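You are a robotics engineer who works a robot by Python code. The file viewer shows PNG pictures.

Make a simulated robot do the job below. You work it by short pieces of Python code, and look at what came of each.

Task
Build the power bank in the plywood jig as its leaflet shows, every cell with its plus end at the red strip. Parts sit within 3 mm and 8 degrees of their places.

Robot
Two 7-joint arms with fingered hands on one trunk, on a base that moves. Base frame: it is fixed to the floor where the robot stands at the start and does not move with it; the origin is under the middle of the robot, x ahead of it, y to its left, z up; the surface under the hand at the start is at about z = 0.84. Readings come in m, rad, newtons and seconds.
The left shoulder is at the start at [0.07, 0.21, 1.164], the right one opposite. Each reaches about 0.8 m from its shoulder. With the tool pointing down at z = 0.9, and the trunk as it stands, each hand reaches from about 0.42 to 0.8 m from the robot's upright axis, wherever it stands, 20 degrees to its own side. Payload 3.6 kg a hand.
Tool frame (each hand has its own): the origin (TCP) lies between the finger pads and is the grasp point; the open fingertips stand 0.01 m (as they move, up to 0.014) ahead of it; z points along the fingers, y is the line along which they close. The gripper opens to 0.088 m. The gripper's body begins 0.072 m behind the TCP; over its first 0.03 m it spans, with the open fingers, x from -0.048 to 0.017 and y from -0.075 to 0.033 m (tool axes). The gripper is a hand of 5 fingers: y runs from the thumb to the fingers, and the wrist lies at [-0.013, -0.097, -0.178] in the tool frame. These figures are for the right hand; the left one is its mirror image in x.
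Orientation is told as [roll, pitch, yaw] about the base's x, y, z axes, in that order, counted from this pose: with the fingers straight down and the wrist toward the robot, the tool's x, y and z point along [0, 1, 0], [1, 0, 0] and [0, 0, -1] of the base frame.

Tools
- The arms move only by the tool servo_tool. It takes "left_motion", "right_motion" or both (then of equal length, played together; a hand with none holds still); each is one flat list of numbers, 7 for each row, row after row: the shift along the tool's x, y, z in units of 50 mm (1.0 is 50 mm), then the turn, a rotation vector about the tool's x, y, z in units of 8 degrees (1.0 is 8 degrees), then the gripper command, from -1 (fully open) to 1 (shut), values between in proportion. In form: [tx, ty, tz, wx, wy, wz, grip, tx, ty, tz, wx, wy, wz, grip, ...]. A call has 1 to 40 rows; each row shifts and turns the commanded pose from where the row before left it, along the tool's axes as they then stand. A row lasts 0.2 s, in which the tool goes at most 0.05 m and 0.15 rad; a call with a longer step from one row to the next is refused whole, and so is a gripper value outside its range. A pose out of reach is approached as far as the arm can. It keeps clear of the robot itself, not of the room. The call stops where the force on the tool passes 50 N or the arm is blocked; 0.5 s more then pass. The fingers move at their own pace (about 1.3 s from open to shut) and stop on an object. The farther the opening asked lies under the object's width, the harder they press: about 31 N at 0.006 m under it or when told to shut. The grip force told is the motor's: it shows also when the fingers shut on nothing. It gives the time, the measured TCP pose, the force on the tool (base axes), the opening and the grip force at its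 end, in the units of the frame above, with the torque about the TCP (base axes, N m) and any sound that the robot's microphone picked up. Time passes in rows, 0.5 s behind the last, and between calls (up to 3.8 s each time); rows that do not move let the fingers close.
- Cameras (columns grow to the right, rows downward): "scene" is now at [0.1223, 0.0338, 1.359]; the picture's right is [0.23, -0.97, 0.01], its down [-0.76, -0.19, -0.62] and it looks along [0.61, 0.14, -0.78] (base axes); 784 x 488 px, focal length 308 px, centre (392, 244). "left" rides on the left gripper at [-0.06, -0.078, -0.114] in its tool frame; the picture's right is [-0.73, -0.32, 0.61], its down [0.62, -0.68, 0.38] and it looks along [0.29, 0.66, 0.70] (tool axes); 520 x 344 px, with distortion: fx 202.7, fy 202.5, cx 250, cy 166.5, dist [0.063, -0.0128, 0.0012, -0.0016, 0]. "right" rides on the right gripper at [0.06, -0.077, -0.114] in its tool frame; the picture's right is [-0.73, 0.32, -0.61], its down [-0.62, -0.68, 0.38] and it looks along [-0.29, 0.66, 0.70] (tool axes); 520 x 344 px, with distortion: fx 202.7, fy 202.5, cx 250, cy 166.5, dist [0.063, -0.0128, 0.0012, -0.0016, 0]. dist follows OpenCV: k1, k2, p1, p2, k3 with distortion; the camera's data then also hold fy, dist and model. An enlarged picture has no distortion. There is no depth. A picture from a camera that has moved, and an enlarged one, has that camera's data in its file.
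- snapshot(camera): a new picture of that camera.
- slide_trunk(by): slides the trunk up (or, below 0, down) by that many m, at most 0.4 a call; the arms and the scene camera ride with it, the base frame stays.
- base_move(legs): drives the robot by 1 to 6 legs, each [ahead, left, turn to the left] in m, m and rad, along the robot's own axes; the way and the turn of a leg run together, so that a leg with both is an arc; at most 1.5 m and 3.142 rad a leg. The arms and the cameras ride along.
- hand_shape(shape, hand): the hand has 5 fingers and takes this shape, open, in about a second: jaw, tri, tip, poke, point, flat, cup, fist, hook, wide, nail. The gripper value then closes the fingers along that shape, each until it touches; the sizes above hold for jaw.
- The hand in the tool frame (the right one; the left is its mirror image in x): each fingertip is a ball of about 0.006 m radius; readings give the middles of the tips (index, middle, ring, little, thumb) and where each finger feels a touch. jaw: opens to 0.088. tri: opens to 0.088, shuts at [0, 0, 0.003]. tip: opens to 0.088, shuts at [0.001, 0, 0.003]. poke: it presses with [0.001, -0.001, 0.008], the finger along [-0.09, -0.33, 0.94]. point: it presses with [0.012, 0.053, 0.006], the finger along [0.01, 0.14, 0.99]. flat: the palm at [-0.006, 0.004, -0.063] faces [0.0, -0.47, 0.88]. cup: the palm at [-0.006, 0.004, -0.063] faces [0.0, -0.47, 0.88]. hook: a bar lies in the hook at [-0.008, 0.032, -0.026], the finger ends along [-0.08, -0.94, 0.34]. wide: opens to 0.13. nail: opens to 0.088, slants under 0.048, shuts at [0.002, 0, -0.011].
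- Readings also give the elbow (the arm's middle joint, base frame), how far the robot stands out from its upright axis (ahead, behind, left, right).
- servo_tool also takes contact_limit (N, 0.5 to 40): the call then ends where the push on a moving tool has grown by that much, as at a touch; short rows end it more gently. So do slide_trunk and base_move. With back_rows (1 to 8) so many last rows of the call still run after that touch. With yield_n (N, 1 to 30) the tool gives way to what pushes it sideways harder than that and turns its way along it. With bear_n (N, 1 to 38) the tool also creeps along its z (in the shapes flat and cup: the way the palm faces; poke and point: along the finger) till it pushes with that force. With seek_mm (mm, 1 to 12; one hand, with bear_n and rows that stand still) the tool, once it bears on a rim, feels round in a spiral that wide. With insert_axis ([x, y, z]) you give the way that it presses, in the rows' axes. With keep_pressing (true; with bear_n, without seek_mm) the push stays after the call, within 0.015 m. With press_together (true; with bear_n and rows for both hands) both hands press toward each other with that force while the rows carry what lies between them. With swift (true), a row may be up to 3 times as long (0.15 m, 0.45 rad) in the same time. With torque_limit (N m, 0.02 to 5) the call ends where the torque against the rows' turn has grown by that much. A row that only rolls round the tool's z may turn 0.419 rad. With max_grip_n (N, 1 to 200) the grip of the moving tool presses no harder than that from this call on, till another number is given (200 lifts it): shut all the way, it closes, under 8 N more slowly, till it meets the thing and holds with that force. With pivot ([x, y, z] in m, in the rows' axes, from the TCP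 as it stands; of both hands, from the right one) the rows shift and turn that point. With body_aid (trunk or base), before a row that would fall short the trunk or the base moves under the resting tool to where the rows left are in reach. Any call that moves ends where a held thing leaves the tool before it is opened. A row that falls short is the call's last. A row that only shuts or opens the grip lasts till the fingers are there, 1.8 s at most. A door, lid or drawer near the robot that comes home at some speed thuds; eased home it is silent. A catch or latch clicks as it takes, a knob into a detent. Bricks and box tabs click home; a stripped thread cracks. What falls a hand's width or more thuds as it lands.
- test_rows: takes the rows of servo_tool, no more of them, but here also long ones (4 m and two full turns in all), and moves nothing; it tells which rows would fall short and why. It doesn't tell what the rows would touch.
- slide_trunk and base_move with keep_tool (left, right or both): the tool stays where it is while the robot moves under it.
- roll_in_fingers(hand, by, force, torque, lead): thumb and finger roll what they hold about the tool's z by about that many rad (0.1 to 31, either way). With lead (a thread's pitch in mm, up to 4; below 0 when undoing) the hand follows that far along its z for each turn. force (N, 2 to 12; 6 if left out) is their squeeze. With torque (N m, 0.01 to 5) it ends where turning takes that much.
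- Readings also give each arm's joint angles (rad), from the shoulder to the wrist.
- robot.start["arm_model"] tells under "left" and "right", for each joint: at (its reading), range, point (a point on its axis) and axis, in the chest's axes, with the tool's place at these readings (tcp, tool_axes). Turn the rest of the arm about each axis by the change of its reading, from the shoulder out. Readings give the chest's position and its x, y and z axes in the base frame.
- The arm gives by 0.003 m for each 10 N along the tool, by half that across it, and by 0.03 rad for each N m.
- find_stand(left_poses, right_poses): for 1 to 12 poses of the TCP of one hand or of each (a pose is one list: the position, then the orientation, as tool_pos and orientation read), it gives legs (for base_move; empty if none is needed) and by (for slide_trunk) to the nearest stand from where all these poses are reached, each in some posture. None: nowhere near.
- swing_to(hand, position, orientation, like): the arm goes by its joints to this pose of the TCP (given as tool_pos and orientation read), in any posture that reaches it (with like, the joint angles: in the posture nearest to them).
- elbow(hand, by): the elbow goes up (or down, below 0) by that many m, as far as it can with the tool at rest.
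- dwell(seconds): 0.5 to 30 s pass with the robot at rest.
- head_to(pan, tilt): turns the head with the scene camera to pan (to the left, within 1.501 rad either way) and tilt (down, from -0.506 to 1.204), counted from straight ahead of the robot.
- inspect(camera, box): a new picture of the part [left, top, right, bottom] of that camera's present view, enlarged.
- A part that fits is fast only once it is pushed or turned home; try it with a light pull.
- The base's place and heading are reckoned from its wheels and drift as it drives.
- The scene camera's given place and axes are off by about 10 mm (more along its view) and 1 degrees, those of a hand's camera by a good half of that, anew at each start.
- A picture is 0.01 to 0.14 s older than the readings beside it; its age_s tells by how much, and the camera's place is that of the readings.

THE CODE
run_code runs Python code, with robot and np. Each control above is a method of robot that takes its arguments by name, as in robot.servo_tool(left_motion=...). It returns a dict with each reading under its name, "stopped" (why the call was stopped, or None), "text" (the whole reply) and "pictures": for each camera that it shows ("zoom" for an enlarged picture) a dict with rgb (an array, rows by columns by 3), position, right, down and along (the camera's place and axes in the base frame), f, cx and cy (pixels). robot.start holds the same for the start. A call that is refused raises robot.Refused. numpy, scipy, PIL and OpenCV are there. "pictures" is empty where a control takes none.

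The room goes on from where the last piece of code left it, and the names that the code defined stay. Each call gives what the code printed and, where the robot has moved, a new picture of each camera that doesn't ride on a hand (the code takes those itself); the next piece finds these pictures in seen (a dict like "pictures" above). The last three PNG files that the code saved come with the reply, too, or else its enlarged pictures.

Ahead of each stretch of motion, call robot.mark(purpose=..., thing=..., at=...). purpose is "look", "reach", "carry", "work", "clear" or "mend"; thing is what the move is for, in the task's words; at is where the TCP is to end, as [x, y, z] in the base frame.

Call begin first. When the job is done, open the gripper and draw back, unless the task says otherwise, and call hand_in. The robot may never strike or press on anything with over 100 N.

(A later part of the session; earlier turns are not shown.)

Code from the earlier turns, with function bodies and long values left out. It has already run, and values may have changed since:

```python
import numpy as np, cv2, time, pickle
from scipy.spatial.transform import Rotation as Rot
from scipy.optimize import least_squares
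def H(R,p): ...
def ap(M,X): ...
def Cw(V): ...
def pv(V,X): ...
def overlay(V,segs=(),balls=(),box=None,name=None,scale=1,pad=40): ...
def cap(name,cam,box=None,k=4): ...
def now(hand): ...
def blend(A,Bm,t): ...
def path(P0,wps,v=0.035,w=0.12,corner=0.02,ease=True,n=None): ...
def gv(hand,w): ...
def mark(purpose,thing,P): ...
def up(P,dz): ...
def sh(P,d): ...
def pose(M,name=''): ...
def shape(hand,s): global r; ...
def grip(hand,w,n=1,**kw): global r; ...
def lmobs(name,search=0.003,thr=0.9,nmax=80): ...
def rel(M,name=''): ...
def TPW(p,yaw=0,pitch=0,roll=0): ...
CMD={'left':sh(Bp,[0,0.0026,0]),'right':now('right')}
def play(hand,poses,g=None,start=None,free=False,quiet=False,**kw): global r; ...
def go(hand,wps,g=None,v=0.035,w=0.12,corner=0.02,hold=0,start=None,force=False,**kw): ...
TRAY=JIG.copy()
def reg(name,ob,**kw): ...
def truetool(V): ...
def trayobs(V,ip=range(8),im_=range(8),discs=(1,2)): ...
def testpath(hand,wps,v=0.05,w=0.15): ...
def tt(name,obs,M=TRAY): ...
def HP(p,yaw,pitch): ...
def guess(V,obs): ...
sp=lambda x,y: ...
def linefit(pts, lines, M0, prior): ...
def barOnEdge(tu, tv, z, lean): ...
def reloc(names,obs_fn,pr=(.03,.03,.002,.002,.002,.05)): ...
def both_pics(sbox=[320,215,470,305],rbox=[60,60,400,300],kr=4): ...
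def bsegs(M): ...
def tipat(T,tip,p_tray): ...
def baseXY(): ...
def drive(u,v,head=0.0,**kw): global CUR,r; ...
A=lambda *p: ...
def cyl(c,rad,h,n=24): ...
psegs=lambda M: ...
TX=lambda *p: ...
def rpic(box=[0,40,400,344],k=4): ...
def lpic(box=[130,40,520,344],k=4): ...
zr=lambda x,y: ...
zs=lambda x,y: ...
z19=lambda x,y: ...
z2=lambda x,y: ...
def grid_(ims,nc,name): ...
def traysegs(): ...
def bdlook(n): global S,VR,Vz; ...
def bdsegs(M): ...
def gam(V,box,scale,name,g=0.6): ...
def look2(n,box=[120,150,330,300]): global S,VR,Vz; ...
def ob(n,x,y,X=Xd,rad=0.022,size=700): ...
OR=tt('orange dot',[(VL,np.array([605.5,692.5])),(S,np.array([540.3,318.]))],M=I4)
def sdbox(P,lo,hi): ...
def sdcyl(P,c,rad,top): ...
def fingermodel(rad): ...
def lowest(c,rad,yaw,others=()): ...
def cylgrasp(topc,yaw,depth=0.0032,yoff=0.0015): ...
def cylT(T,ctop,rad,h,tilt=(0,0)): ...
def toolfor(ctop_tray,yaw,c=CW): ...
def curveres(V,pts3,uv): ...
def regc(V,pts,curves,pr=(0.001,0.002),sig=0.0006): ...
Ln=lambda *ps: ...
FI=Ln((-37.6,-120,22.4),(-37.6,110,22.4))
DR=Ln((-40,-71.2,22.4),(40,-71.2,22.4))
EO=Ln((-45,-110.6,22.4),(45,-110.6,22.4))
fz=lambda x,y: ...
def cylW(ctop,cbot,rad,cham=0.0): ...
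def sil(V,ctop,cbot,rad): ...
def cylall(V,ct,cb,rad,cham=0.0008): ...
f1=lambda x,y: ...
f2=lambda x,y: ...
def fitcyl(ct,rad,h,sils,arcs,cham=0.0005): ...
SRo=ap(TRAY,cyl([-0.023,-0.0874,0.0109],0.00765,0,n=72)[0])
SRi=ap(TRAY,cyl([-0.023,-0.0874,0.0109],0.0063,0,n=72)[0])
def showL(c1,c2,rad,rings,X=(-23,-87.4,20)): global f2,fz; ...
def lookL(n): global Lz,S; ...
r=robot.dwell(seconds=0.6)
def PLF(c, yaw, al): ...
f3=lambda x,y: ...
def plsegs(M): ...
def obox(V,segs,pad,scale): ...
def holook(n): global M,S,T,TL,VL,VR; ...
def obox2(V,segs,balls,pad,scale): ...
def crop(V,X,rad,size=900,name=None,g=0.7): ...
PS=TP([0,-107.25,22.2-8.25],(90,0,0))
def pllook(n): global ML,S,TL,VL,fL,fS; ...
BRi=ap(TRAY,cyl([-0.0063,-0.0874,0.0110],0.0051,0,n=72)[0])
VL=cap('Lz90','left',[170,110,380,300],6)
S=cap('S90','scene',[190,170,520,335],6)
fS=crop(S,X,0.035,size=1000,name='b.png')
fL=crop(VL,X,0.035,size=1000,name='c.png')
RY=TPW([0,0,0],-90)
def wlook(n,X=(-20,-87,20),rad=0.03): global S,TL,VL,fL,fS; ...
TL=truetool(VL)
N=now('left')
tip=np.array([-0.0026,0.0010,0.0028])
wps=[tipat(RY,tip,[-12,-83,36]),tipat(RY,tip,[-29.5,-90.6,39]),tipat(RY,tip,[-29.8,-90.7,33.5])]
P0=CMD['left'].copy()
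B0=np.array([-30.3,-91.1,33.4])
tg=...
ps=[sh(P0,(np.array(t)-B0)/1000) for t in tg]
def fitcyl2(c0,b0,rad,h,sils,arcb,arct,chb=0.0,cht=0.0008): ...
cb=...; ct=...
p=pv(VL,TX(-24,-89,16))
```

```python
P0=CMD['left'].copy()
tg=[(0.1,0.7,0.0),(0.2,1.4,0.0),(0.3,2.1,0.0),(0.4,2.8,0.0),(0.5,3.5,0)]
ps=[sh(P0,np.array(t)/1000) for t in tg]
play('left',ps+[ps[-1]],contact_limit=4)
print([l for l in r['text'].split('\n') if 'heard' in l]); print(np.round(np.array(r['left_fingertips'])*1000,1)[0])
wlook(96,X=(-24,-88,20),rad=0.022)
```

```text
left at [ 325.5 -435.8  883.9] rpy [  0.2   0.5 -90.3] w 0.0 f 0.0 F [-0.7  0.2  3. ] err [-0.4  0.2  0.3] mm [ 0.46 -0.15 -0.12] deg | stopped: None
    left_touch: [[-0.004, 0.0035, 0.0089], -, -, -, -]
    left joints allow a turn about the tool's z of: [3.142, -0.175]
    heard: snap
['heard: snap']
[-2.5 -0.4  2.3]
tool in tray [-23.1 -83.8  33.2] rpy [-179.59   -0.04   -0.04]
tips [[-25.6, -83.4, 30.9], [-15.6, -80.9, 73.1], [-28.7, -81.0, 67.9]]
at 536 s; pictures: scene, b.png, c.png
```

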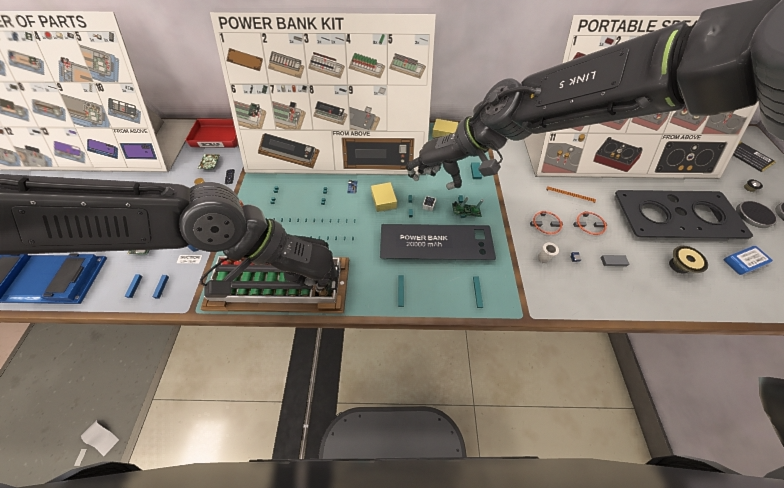

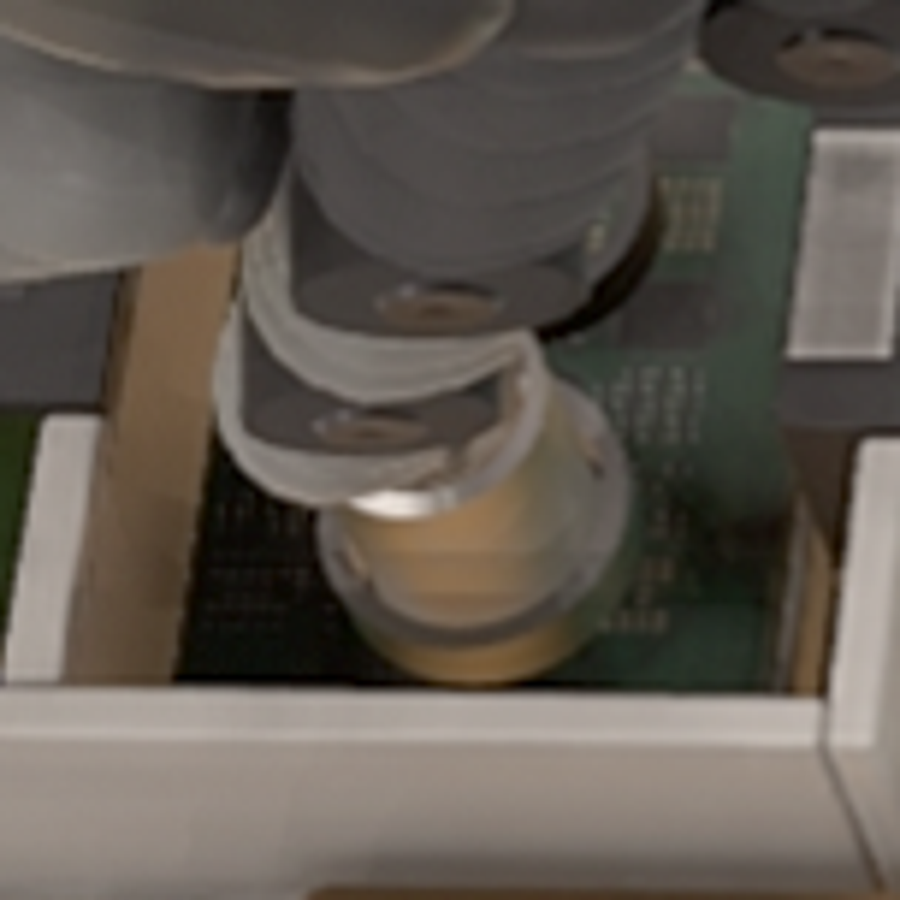

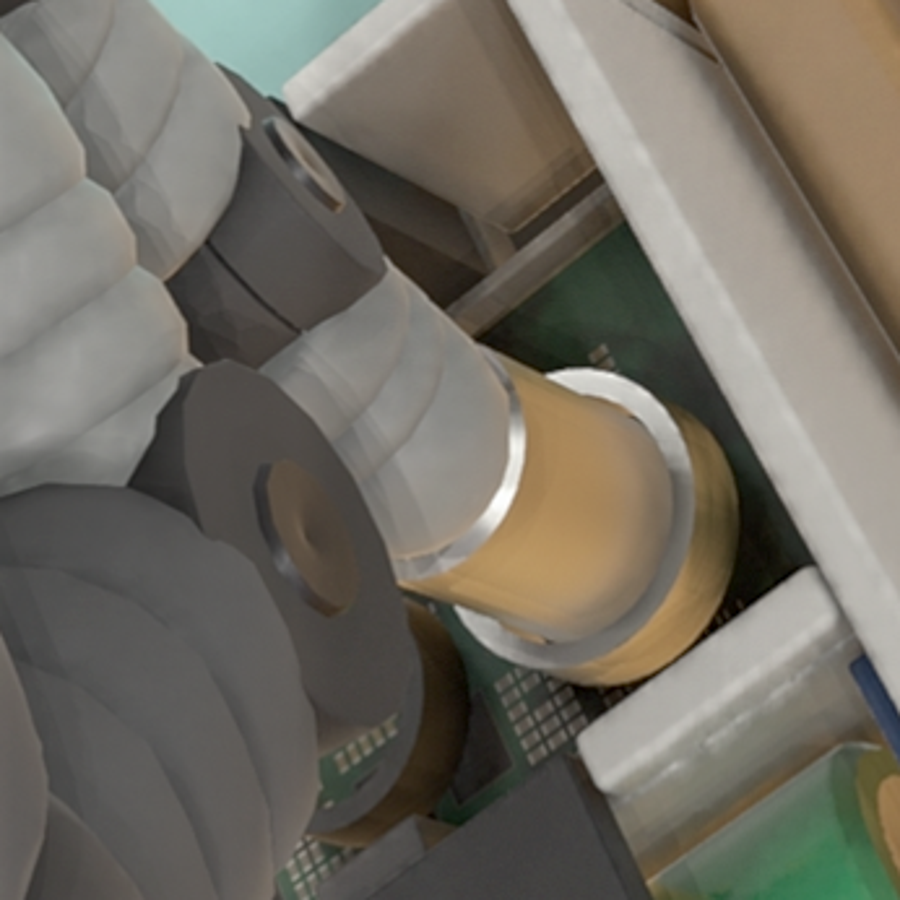

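```python
OT=OR-[0,0,0.0002]
GO=cylgrasp(OT,-60,depth=0.0023,yoff=0.0017)
CMD['left']=TL.copy(); P0=CMD['left']
mark('reach','orange cylinder',GO)
wps=[up(P0,0.022),H(blend(P0,GO,0.3)[:3,:3],[0.38,-0.38,0.912]),up(GO,0.04)]
print(testpath('left',wps))
go('left',wps,v=0.032,w=0.1,corner=0.02)
shape('left','tri')
S=cap('S97','scene',[190,170,520,335],6); reg('S97',lmobs('S97')+trayobs(S,(),(),(1,2)))
S2=cap('S97z','scene',[290,245,370,320],6); S2['dx']=S['dx'].copy()
overlay(S2,segs=cylall(S2,TX(-23,-87.4,24.6),TX(-23,-87.4,6.4),0.006)+plsegs(PS)+[BRi],scale=4,pad=60,name='a.png')
VL=lpic(); TL=truetool(VL); pose(np.linalg.inv(GO)@TL,'tool in goal')
overlay(VL,segs=cylall(VL,OT,OT-[0,0,0.0183],0.0048,0.0003),scale=5,name='b.png')
```

```text
7 every row is in reach
True
left at [ 526.  -231.6  899.4] rpy [  0.3  -0.1 -60. ] w 0.0 f 0.1 F [-0.8  0.1  0.1] err [-1.   1.4 -0.6] mm [ 0.01 -0.29 -0.02] deg | stopped: None
    left joints allow a turn about the tool's z of: [0.698, -0.524]
tri 0.08 [[-0.0053, 0.0481, 0.0031], [0.0075, 0.046, 0.0031], [0.0211, -0.0062, -0.0456], [0.031, -0.0072, -0.0523], [-0.0004, -0.0482, 0.0025]]
reg S97 22 mrad med 0.19 max 0.39 dx [ 0.2  0.   0.2 -0.5  0.7 -0.4]
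reg L137 50 mrad med 0.62 max 10.32 dx [-0.3 -0.7  0.8 -0.5  0.2 -0.6]
L137
tool in goal [ -0.2   0.8 -38.8] rpy [-0.05  0.35 -0.13]
at 541 s; pictures: scene, a.png, b.png
```

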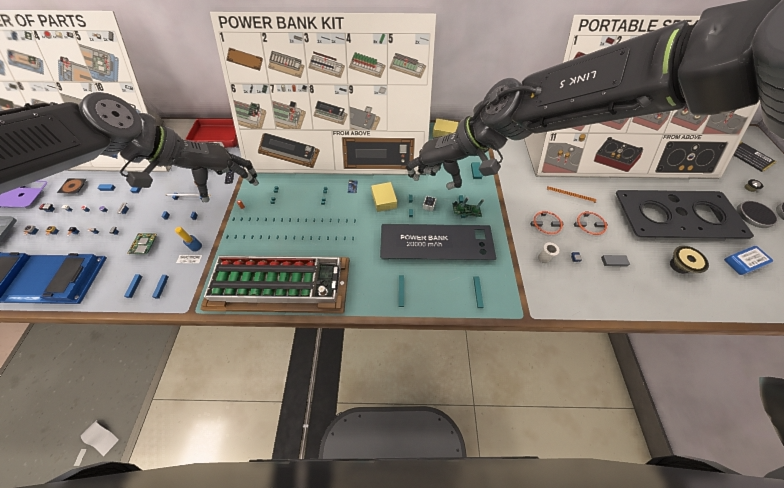

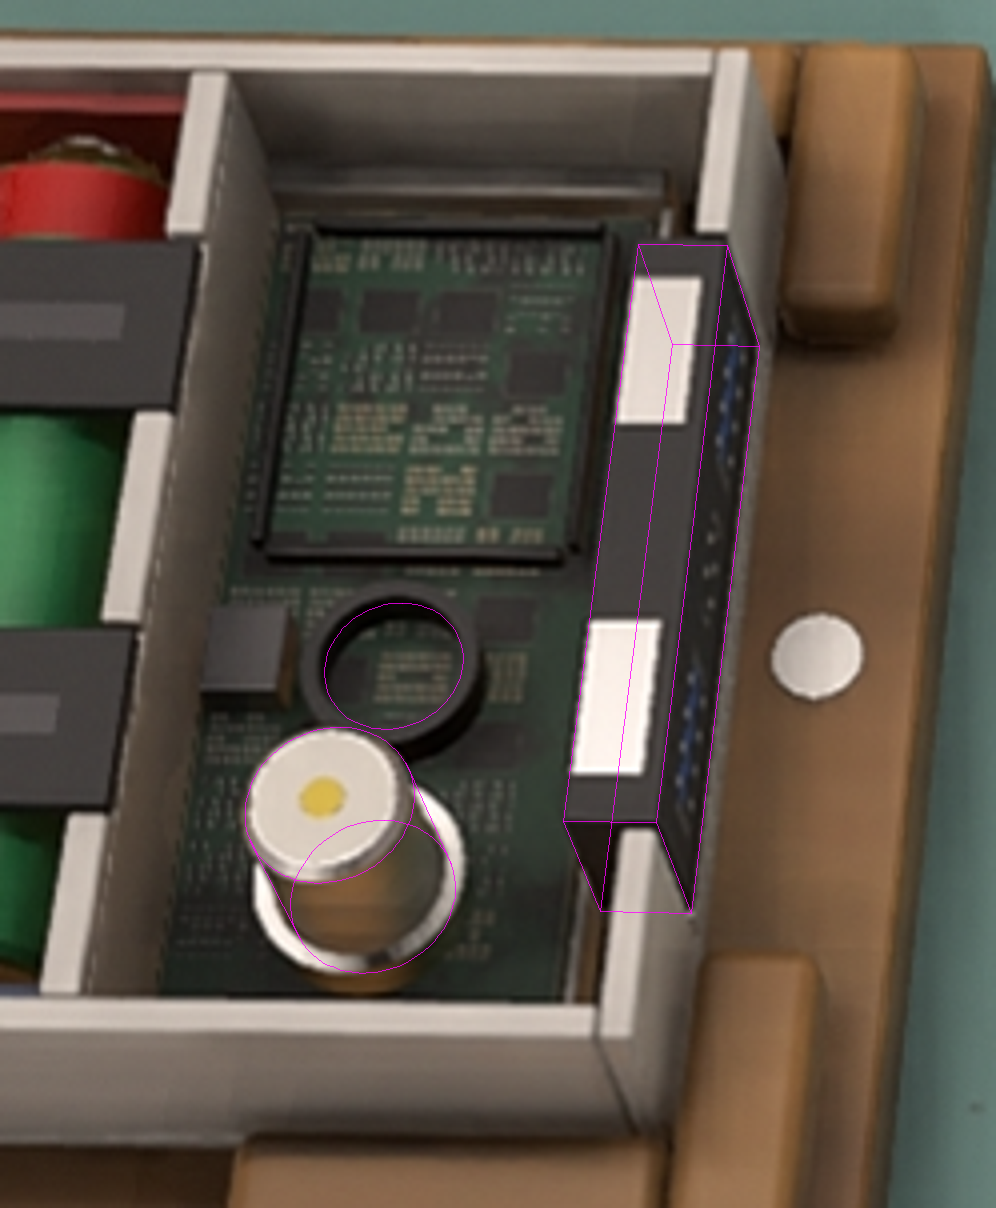

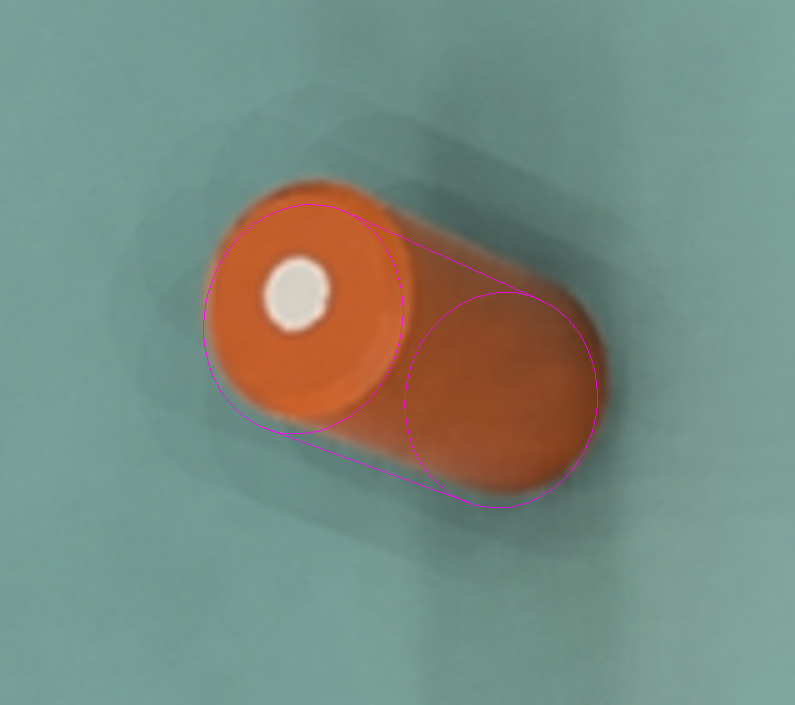

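```python
CMD['left']=TL.copy()
G=sh(GO,[0.0001,-0.0005,0])
ps=path(TL,[up(G,0.012),G],0.007,0.05,0.004); n=len(ps); print(n)
g=np.interp(range(n),[0,n-3],[0,gv('left',0.018)]).tolist()
play('left',ps,g=g,max_grip_n=9)
def olook(n):
    global VL,TL,S,fS,fL
    VL=lpic(); TL=truetool(VL); pose(np.linalg.inv(GO)@TL,'tool in goal')
    S=cap('S%d'%n,'scene',[150,150,330,270],6); reg('S%d'%n,lmobs('S%d'%n)+trayobs(S,(),(),(1,2)))
    print(np.round(np.array(r['left_fingertips'])*1000,1)[[0,1,4]].tolist())
    X=ap(TL,[0,0,0.004]); fS=crop(S,X,0.022,size=800,name='b.png'); fL=crop(VL,X,0.022,size=800,name='c.png')
olook(98)
```

```text
8
left at [ 525.7 -233.6  861.6] rpy [ -0.3   0.1 -60. ] w 20.0 f 0.0 F [-0.3  0.  -1.3] err [-1.4 -0.1  1.6] mm [-0.05  0.27 -0.02] deg | stopped: None
    left joints allow a turn about the tool's z of: [0.698, -0.524]
reg L138 23 mrad med 0.84 max 6.21 dx [-0.9 -0.7  1.4 -0.1  0.6  1.9]
L138
tool in goal [ 0.   1.3 -0.6] rpy [ 0.12 -0.23 -0.01]
reg S98 23 mrad med 0.16 max 1.95 dx [ 0.2 -0.   0.5 -0.6  0.4 -0.6]
[[-6.8, 15.1, 3.2], [7.4, 15.0, 3.4], [-0.4, -15.7, 1.6]]
at 543 s; pictures: scene, b.png, c.png
```

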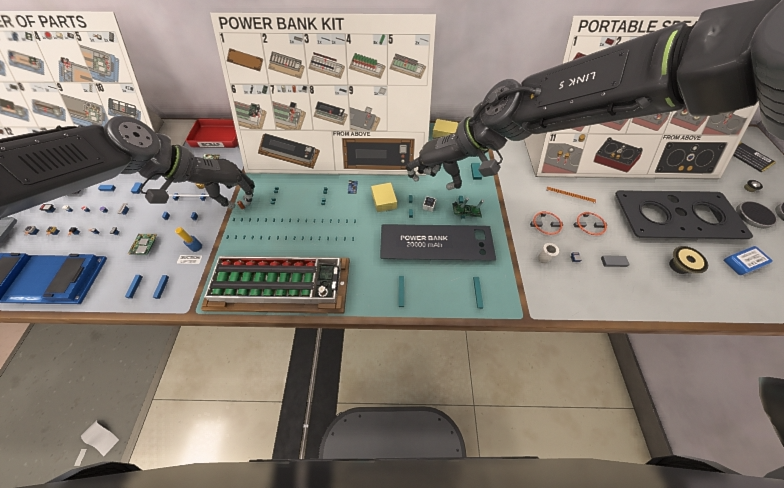

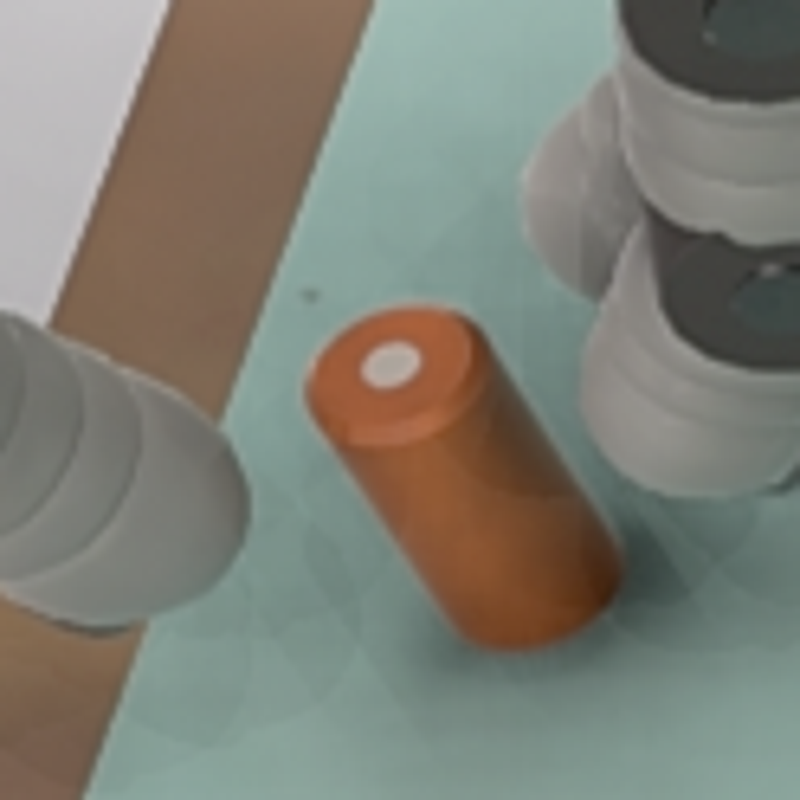

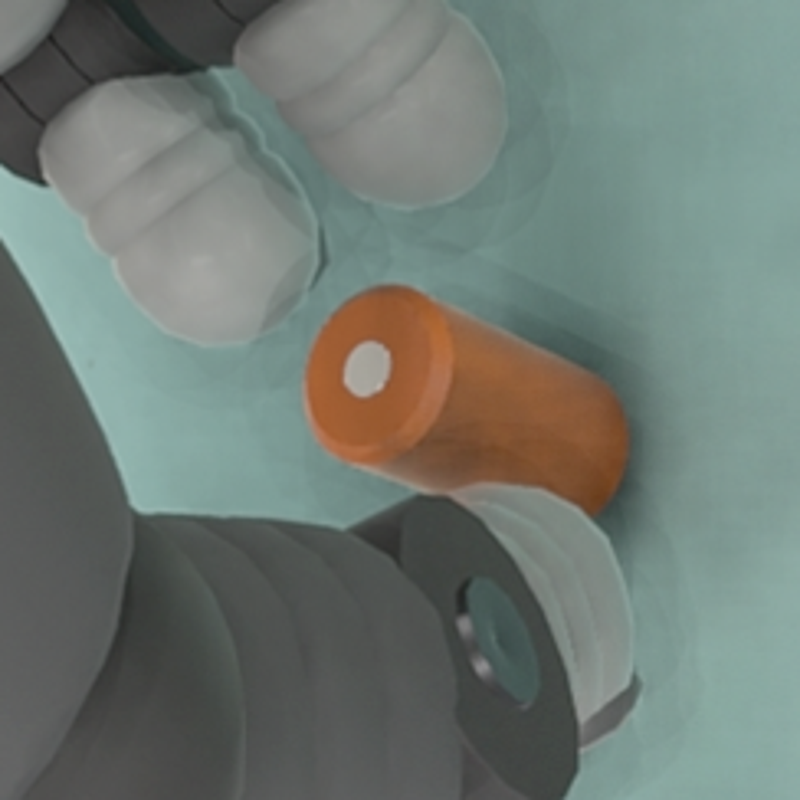

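```python
dot=tt('dot in tool',[(VL,fL(367,368)),(S,fS(390,365))],M=TL); print(dot)
tt('index ball',[(VL,fL(408,106)),(S,fS(688,396))],M=TL); tt('middle ball',[(VL,fL(216,243)),(S,fS(627,203))],M=TL)
```

```text
dot in tool [-0.8  0.5 -0. ] res [0.1 0. ]
[ 0.5272 -0.2349  0.8606]
index ball [-8.8 13.9  1.9] res [0.3 0.2]
middle ball [ 5.7 14.7  1.2] res [0.1 0.1]
at 543 s; pictures: none, as the robot has not moved
```

```python
P=CMD['left']@H(np.eye(3),[0,-0.0008,0.0007])
play('left',[P,P,P],g=[gv('left',0.016),gv('left',0.013),gv('left',0.010)],max_grip_n=9)
olook(99)
print(np.round(ap(np.linalg.inv(TL),OR)*1000,1))
```

```text
left at [ 524.8 -232.9  859.9] rpy [ -0.3   0.1 -60. ] w 9.0 f 2.6 F [0.5 0.6 0. ] err [-1.9 -0.1  0.6] mm [-0.05  0.27 -0.02] deg | stopped: None
    left_touch: [[-0.0037, 0.0073, 0.0025], [0.0041, 0.0049, 0.0021], -, -, [-0.0014, -0.0022, 0.0014]]
    left joints allow a turn about the tool's z of: [0.698, -0.524]
reg L139 24 mrad med 0.95 max 8.18 dx [-0.5  0.1  1.4 -1.4  0.7  0.4]
L139
tool in goal [-0.4  0.2  0.7] rpy [ 0.18 -0.26 -0.06]
reg S99 25 mrad med 0.19 max 2.48 dx [ 0.2 -0.   0.5 -0.6  0.3 -0.6]
[[-6.7, 9.7, 3.0], [8.1, 7.2, 2.4], [-0.6, -5.7, 0.4]]
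[ 0.4  1.5 -0.2]
at 545 s; pictures: scene, b.png, c.png
```

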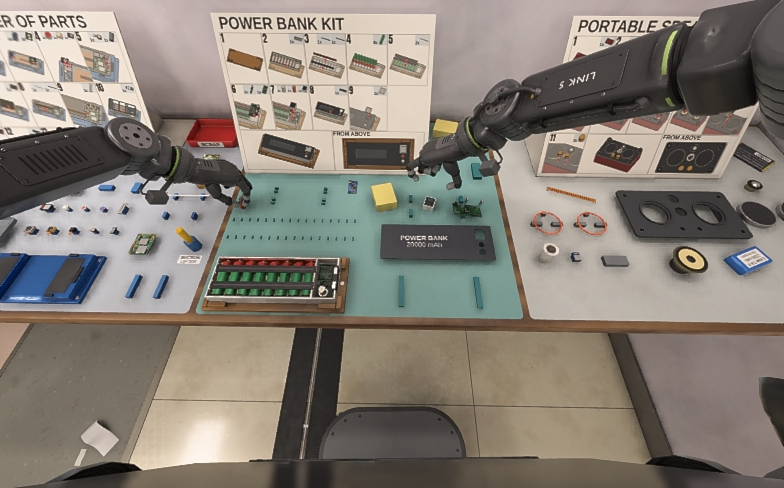

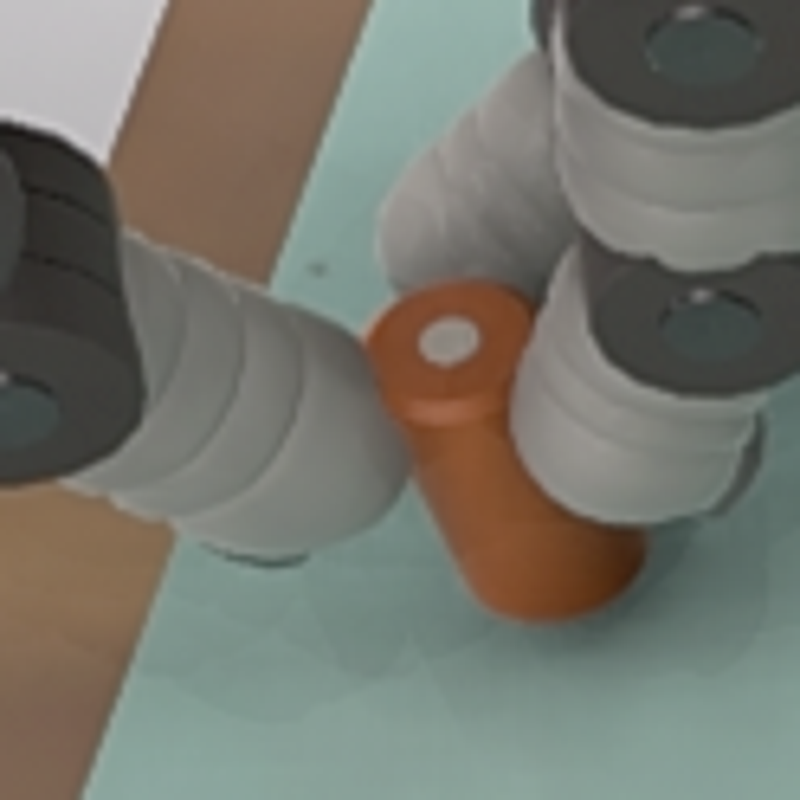

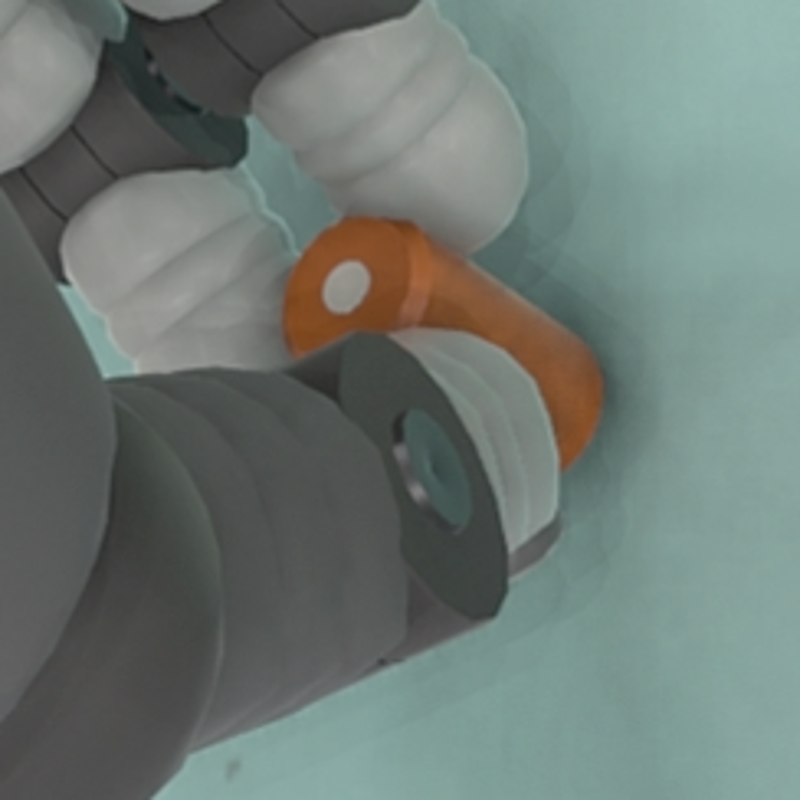

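```python
grip('left',None,1,max_grip_n=5)
CMD['left']=TL.copy(); P0=CMD['left']
CO=np.array([0.3,3.3,-0.3]); CBo=np.array([0.3,1.5,17.9])
HOo=tipat(TPW([0,0,0],-82),CBo/1000,[-6.0,-87.3,18.5])
mark('carry','orange cylinder',up(HOo,-0.012))
go('left',[up(P0,0.012)],v=0.006)
print(np.round(np.array(r['left_fingertips'])*1000,1)[[0,1,4]].tolist())
if r['left_touch'] and sum(t is not None for t in r['left_touch'])>=3 and r['left_finger_force']>3:
    VL0=cap('Lz100','left',[200,140,330,260],6)
    W1=H(blend(P0,HOo,0.1)[:3,:3],[0.52,-0.245,0.902]); W2=H(HOo[:3,:3],[0.35,-0.428,0.907])
    go('left',[W1,W2,HOo],v=0.026,w=0.1,corner=0.02)
    print(np.round(np.array(r['left_fingertips'])*1000,1)[[0,1,4]].tolist())
    S=cap('S101','scene',[190,170,520,335],6); reg('S101',lmobs('S101')+trayobs(S,(),(),(1,2))); DXS=S['dx'].copy()
    wlook(102,X=(-10,-87,22),rad=0.032)
```

```text
left at [ 524.8 -232.9  859.9] rpy [ -0.3   0.1 -60. ] w 7.4 f 5.3 F [ 0.5 -0.8  0. ] | stopped: None
    left_touch: [[-0.0037, 0.0069, 0.0037], [0.0026, 0.0048, 0.0027], -, -, [0.0004, -0.0024, 0.0017]]
    left joints allow a turn about the tool's z of: [0.698, -0.524]
    tips [[-6.7, 9.7, 3.0], [7.2, 8.0, 2.2], [20.7, -4.6, -52.4], [31.0, -6.8, -57.1], [0.3, -7.7, 2.2]]
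left at [ 523.2 -232.2  870.5] rpy [ -0.3   0.1 -60. ] w 6.3 f 5.3 F [0.  0.9 1. ] err [-3.5  1.2 -0.8] mm [-0.07 -0.05 -0.07] deg | stopped: None
    left_touch: [[-0.005, 0.0079, 0.0036], [0.0035, 0.0047, 0.0032], -, -, [-0.0009, -0.0023, 0.0023]]
    left joints allow a turn about the tool's z of: [0.698, -0.524]
[[-7.7, 10.3, 2.9], [7.2, 8.5, 1.9], [0.3, -7.7, 2.2]]
left at [ 338.9 -435.7  887.2] rpy [  0.4  -0.5 -82.3] w 5.5 f 5.1 F [ 0.2  0.6 -0.5] err [-2.9  2.4  0.1] mm [-0.41 -0.44 -0.15] deg | stopped: None
    left_touch: [[-0.005, 0.0071, 0.0032], [0.0037, 0.0051, 0.0029], -, -, [-0.0012, -0.0023, 0.0025]]
    left joints allow a turn about the tool's z of: [3.142, 0.0]
[[-7.7, 10.3, 2.9], [6.7, 7.2, 2.4], [-0.9, -7.0, 2.2]]
reg S101 28 mrad med 0.16 max 0.60 dx [ 0.4  0.   0.4 -0.6  0.2 -0.4]
tool in tray [ -7.2 -85.8  37.4] rpy [179.35  -0.31   7.88]
tips [[-13.4, -97.0, 34.6], [0.5, -92.0, 35.1], [-9.0, -79.0, 35.1]]
at 550 s; pictures: scene, b.png, c.png
```

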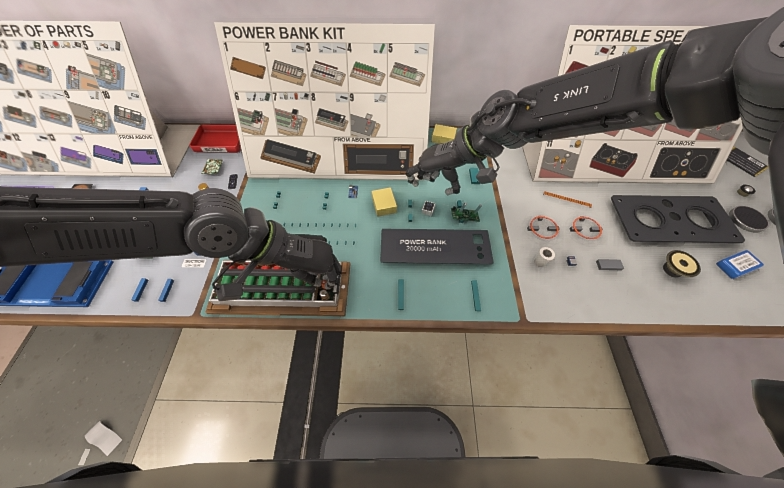

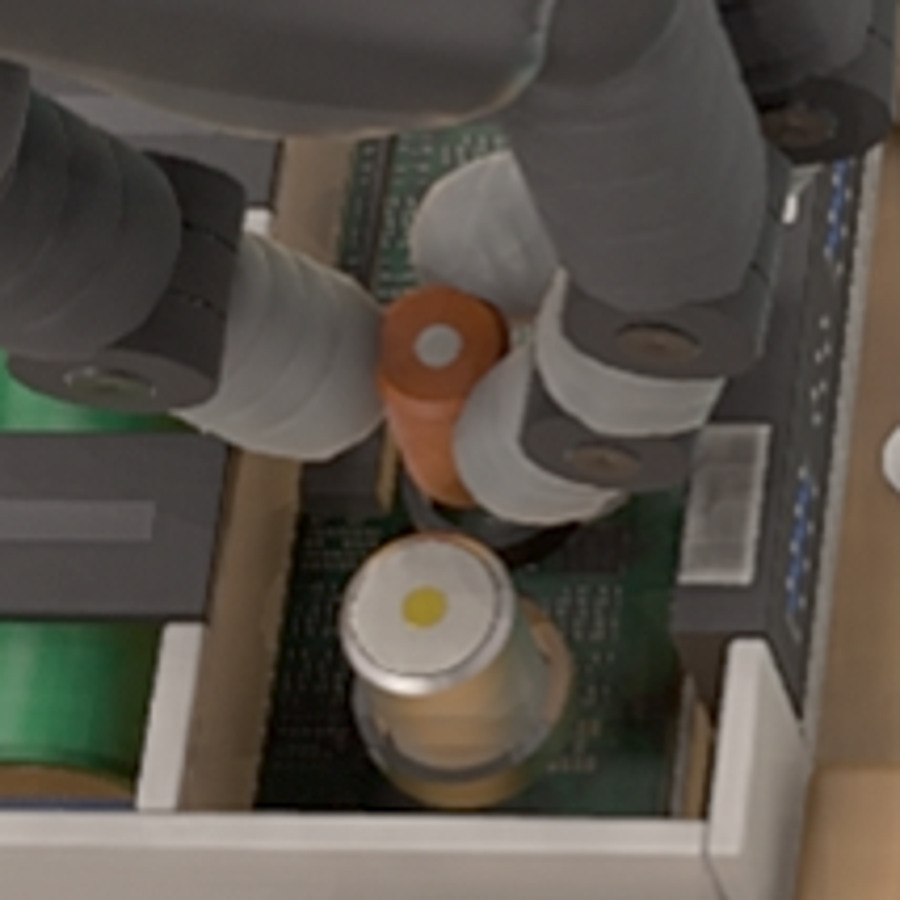

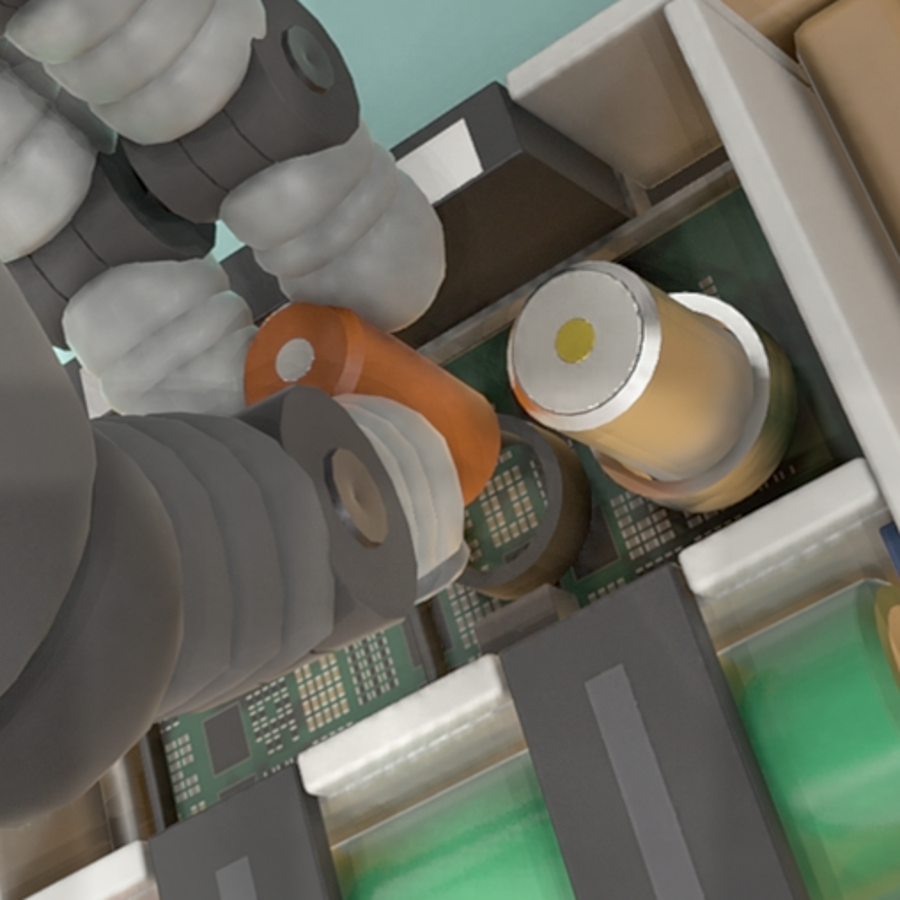

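```python
print(S['dx'])
regc(VL,[(TX(-23.3,-103.9,22.2),fL(523,150)),(TX(-23.3,-110.6,22.2),fL(497,82)),(TX(-37.6,-108.5,22.4),fL(665,9))],[(EO,fL(512,71)),(FI,fL(740,180)),(FI,fL(866,458)),(DR,fL(683,552)),(DR,fL(855,459)),(DR,fL(303,754)),(DR,fL(485,655)),(DR,fL(5,890)),(DR,fL(135,842)),(SRo,fL(770,375)),(SRo,fL(665,500))])
TL=truetool(VL); rel(TL,'tool')
wd=tt('white dot',[(VL,fL(575,340)),(S,fS(424,607))])
od=tt('orange dot',[(VL,fL(295,359)),(S,fS(437,345))])
ct=od-[0,0,0.0002]
cb=fitcyl(ct,0.0048,0.0183,[(VL,fL(360,317)),(VL,fL(430,360)),(VL,fL(478,393)),(S,fS(384,405)),(S,fS(405,465))],[(VL,fL(500,435)),(VL,fL(490,475)),(VL,fL(467,502)),(S,fS(425,493)),(S,fS(460,507))],cham=0.0003)
print(ap(np.linalg.inv(TRAY),np.array([ct,cb]))*1000)
BRi=ap(TRAY,cyl([-0.0060,-0.0873,0.0110],0.0051,0,n=72)[0]); BRo=ap(TRAY,cyl([-0.0060,-0.0873,0.0110],0.00635,0,n=72)[0])
def showO(ct,cb):
    p=pv(VL,TX(-7,-87,22)); overlay(VL,segs=cylall(VL,ct,cb,0.0048,0.0003)+[BRo,BRi,SRo,DR],box=[int(p[0]-160),int(p[1]-150),int(p[0]+160),int(p[1]+150)],scale=3.5,name='a.png')
    p=pv(S,TX(-7,-87,22)); overlay(S,segs=cylall(S,ct,cb,0.0048,0.0003)+[BRo,BRi,SRo,DR],box=[int(p[0]-65),int(p[1]-60),int(p[0]+65),int(p[1]+70)],scale=8,name='b.png')
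showO(ct,cb)
```

```text
[ 0.0004  0.      0.0004 -0.0006  0.0002 -0.0004]
regc [-0.9  1.3  0.9 -0.6 -1.7 -0.9] res [ 0.2  3.1 -0.1  1.3 -2.5 -5.4  0.5  1.2  0.5 -0.2  1.6 -1.7  0.6 12.4 -1.5  2.   4.2]
tool in tray [ -7.2 -84.7  37.1] rpy [179.41  -0.32   7.92]
white dot [-22.9 -87.1  24.7] res [1.3 0.5]
orange dot [ -9.2 -88.7  38.3] res [1.3 0.5]
foot offset [0.8  1.18] res mm [ 0.   -0.11  0.02 -0.14 -0.09  0.18  0.18  0.17 -0.15 -0.08]
[[ -9.2053 -88.7389  38.0742]
 [ -8.4131 -87.5574  19.8295]]
at 550 s; pictures: a.png, b.png
```

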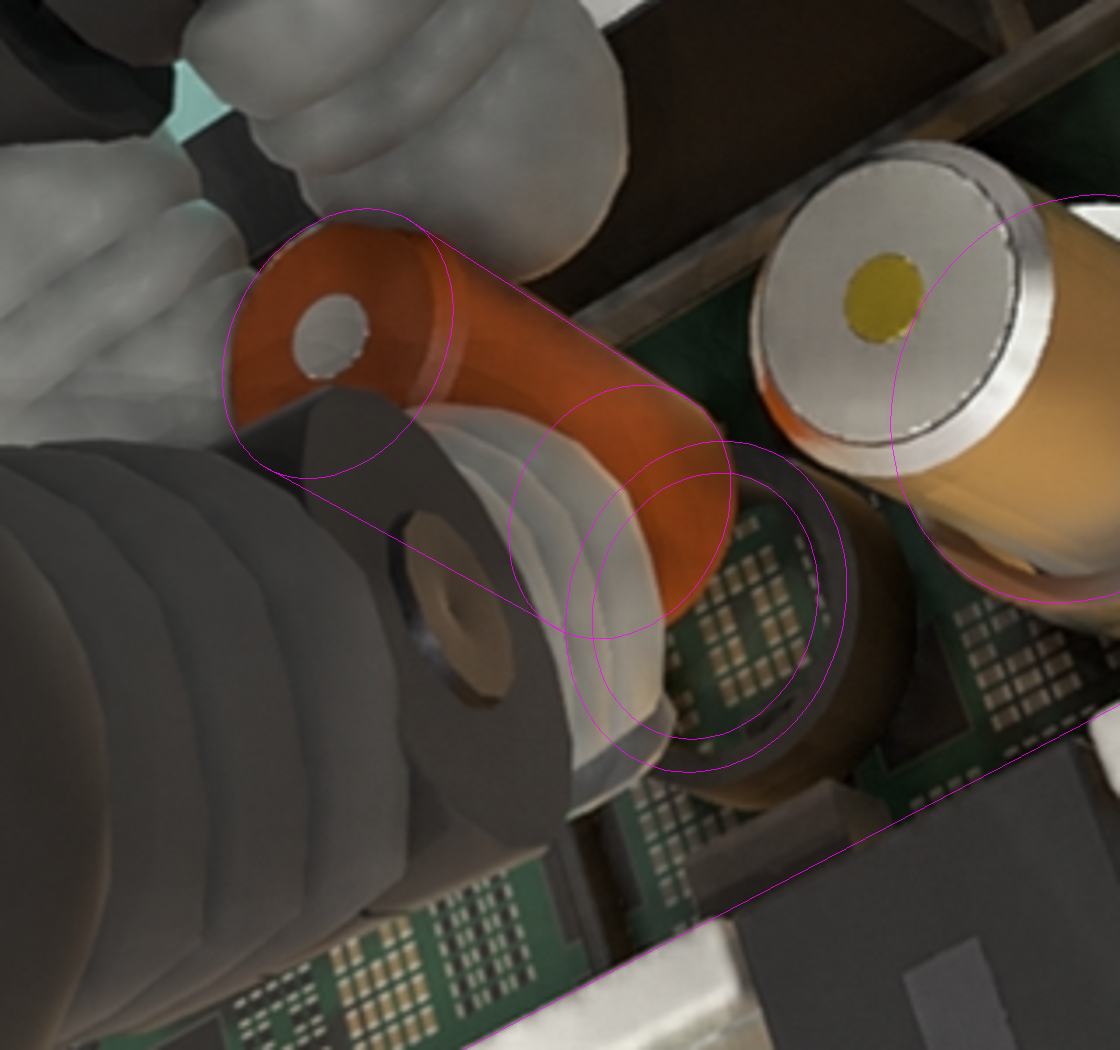

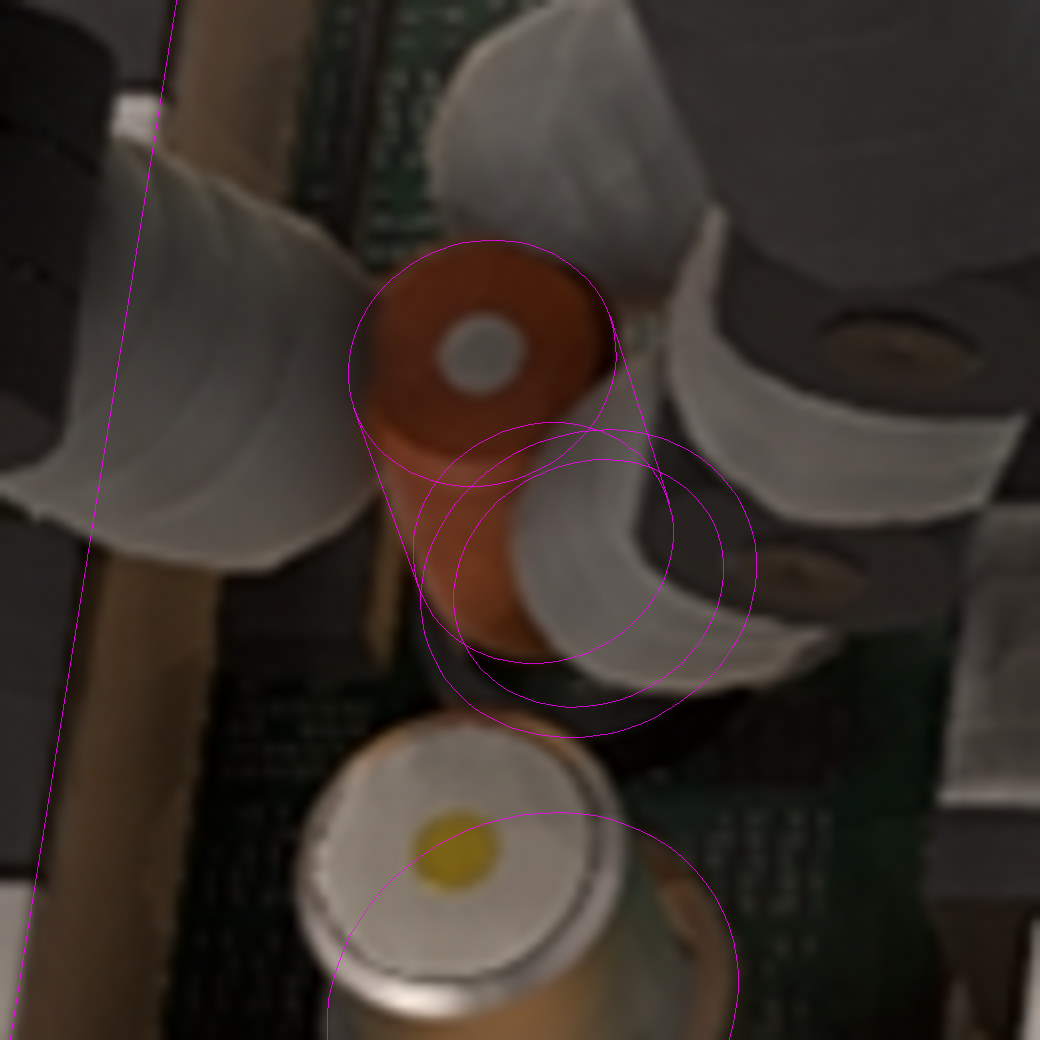

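```python
CT_=ap(np.linalg.inv(TL),ct); CB_=ap(np.linalg.inv(TL),cb); CMD['left']=TL.copy(); DXL=VL['dx'].copy()
Rk=TL.copy(); Rk[:3,:3]=(Rot.from_rotvec(np.radians([0,2.6,0]))*Rot.from_euler('z',-7,degrees=True)).as_matrix()@TL[:3,:3]
print('lean after',Rk[:3,:3]@(CB_-CT_)*1000)
G=tipat(Rk,CB_,[-6.15,-87.3,12.3])
go('left',[up(G,0.002),G],v=0.003,w=0.035,corner=0.001,contact_limit=2.5)
print(np.round(np.array(r['left_fingertips'])*1000,1)[[0,1,4]].tolist())
S=cap('S103','scene',[190,170,520,335],6); reg('S103',lmobs('S103')+trayobs(S,(),(),(1,2))); DXS=S['dx'].copy()
wlook(104,X=(-10,-87,22),rad=0.032)
print('pred',np.round(ap(np.linalg.inv(TRAY),ap(TL,np.array([CT_,CB_])))*1000,1).tolist())
```

```text
lean after [  0.1045   1.0737 -18.2682]
left at [ 344.2 -436.3  881.2] rpy [ -2.2  -0.3 -89.2] w 5.1 f 3.8 F [-0.5  0.2  0.4] err [-0.3  0.6  1.1] mm [ 0.21 -0.08  0.03] deg | stopped: None
    left_touch: [[-0.0052, 0.0077, 0.0027], [0.0028, 0.005, 0.0027], -, -, [-0.0012, -0.0025, 0.0027]]
    left joints allow a turn about the tool's z of: [2.967, -0.175]
[[-7.3, 9.9, 2.5], [6.7, 7.2, 2.4], [-0.9, -7.0, 2.2]]
reg S103 25 mrad med 0.14 max 0.43 dx [ 0.6 -0.1  0.5 -0.6  0.  -0.5]
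tool in tray [ -3.2 -84.8  27.1] rpy [179.49   2.18   1.04]
tips [[-10.4, -94.8, 24.9], [3.6, -91.9, 24.5], [-4.3, -77.8, 24.8]]
pred [[-5.6, -88.5, 28.2], [-5.5, -87.4, 9.9]]
at 552 s; pictures: scene, b.png, c.png
```

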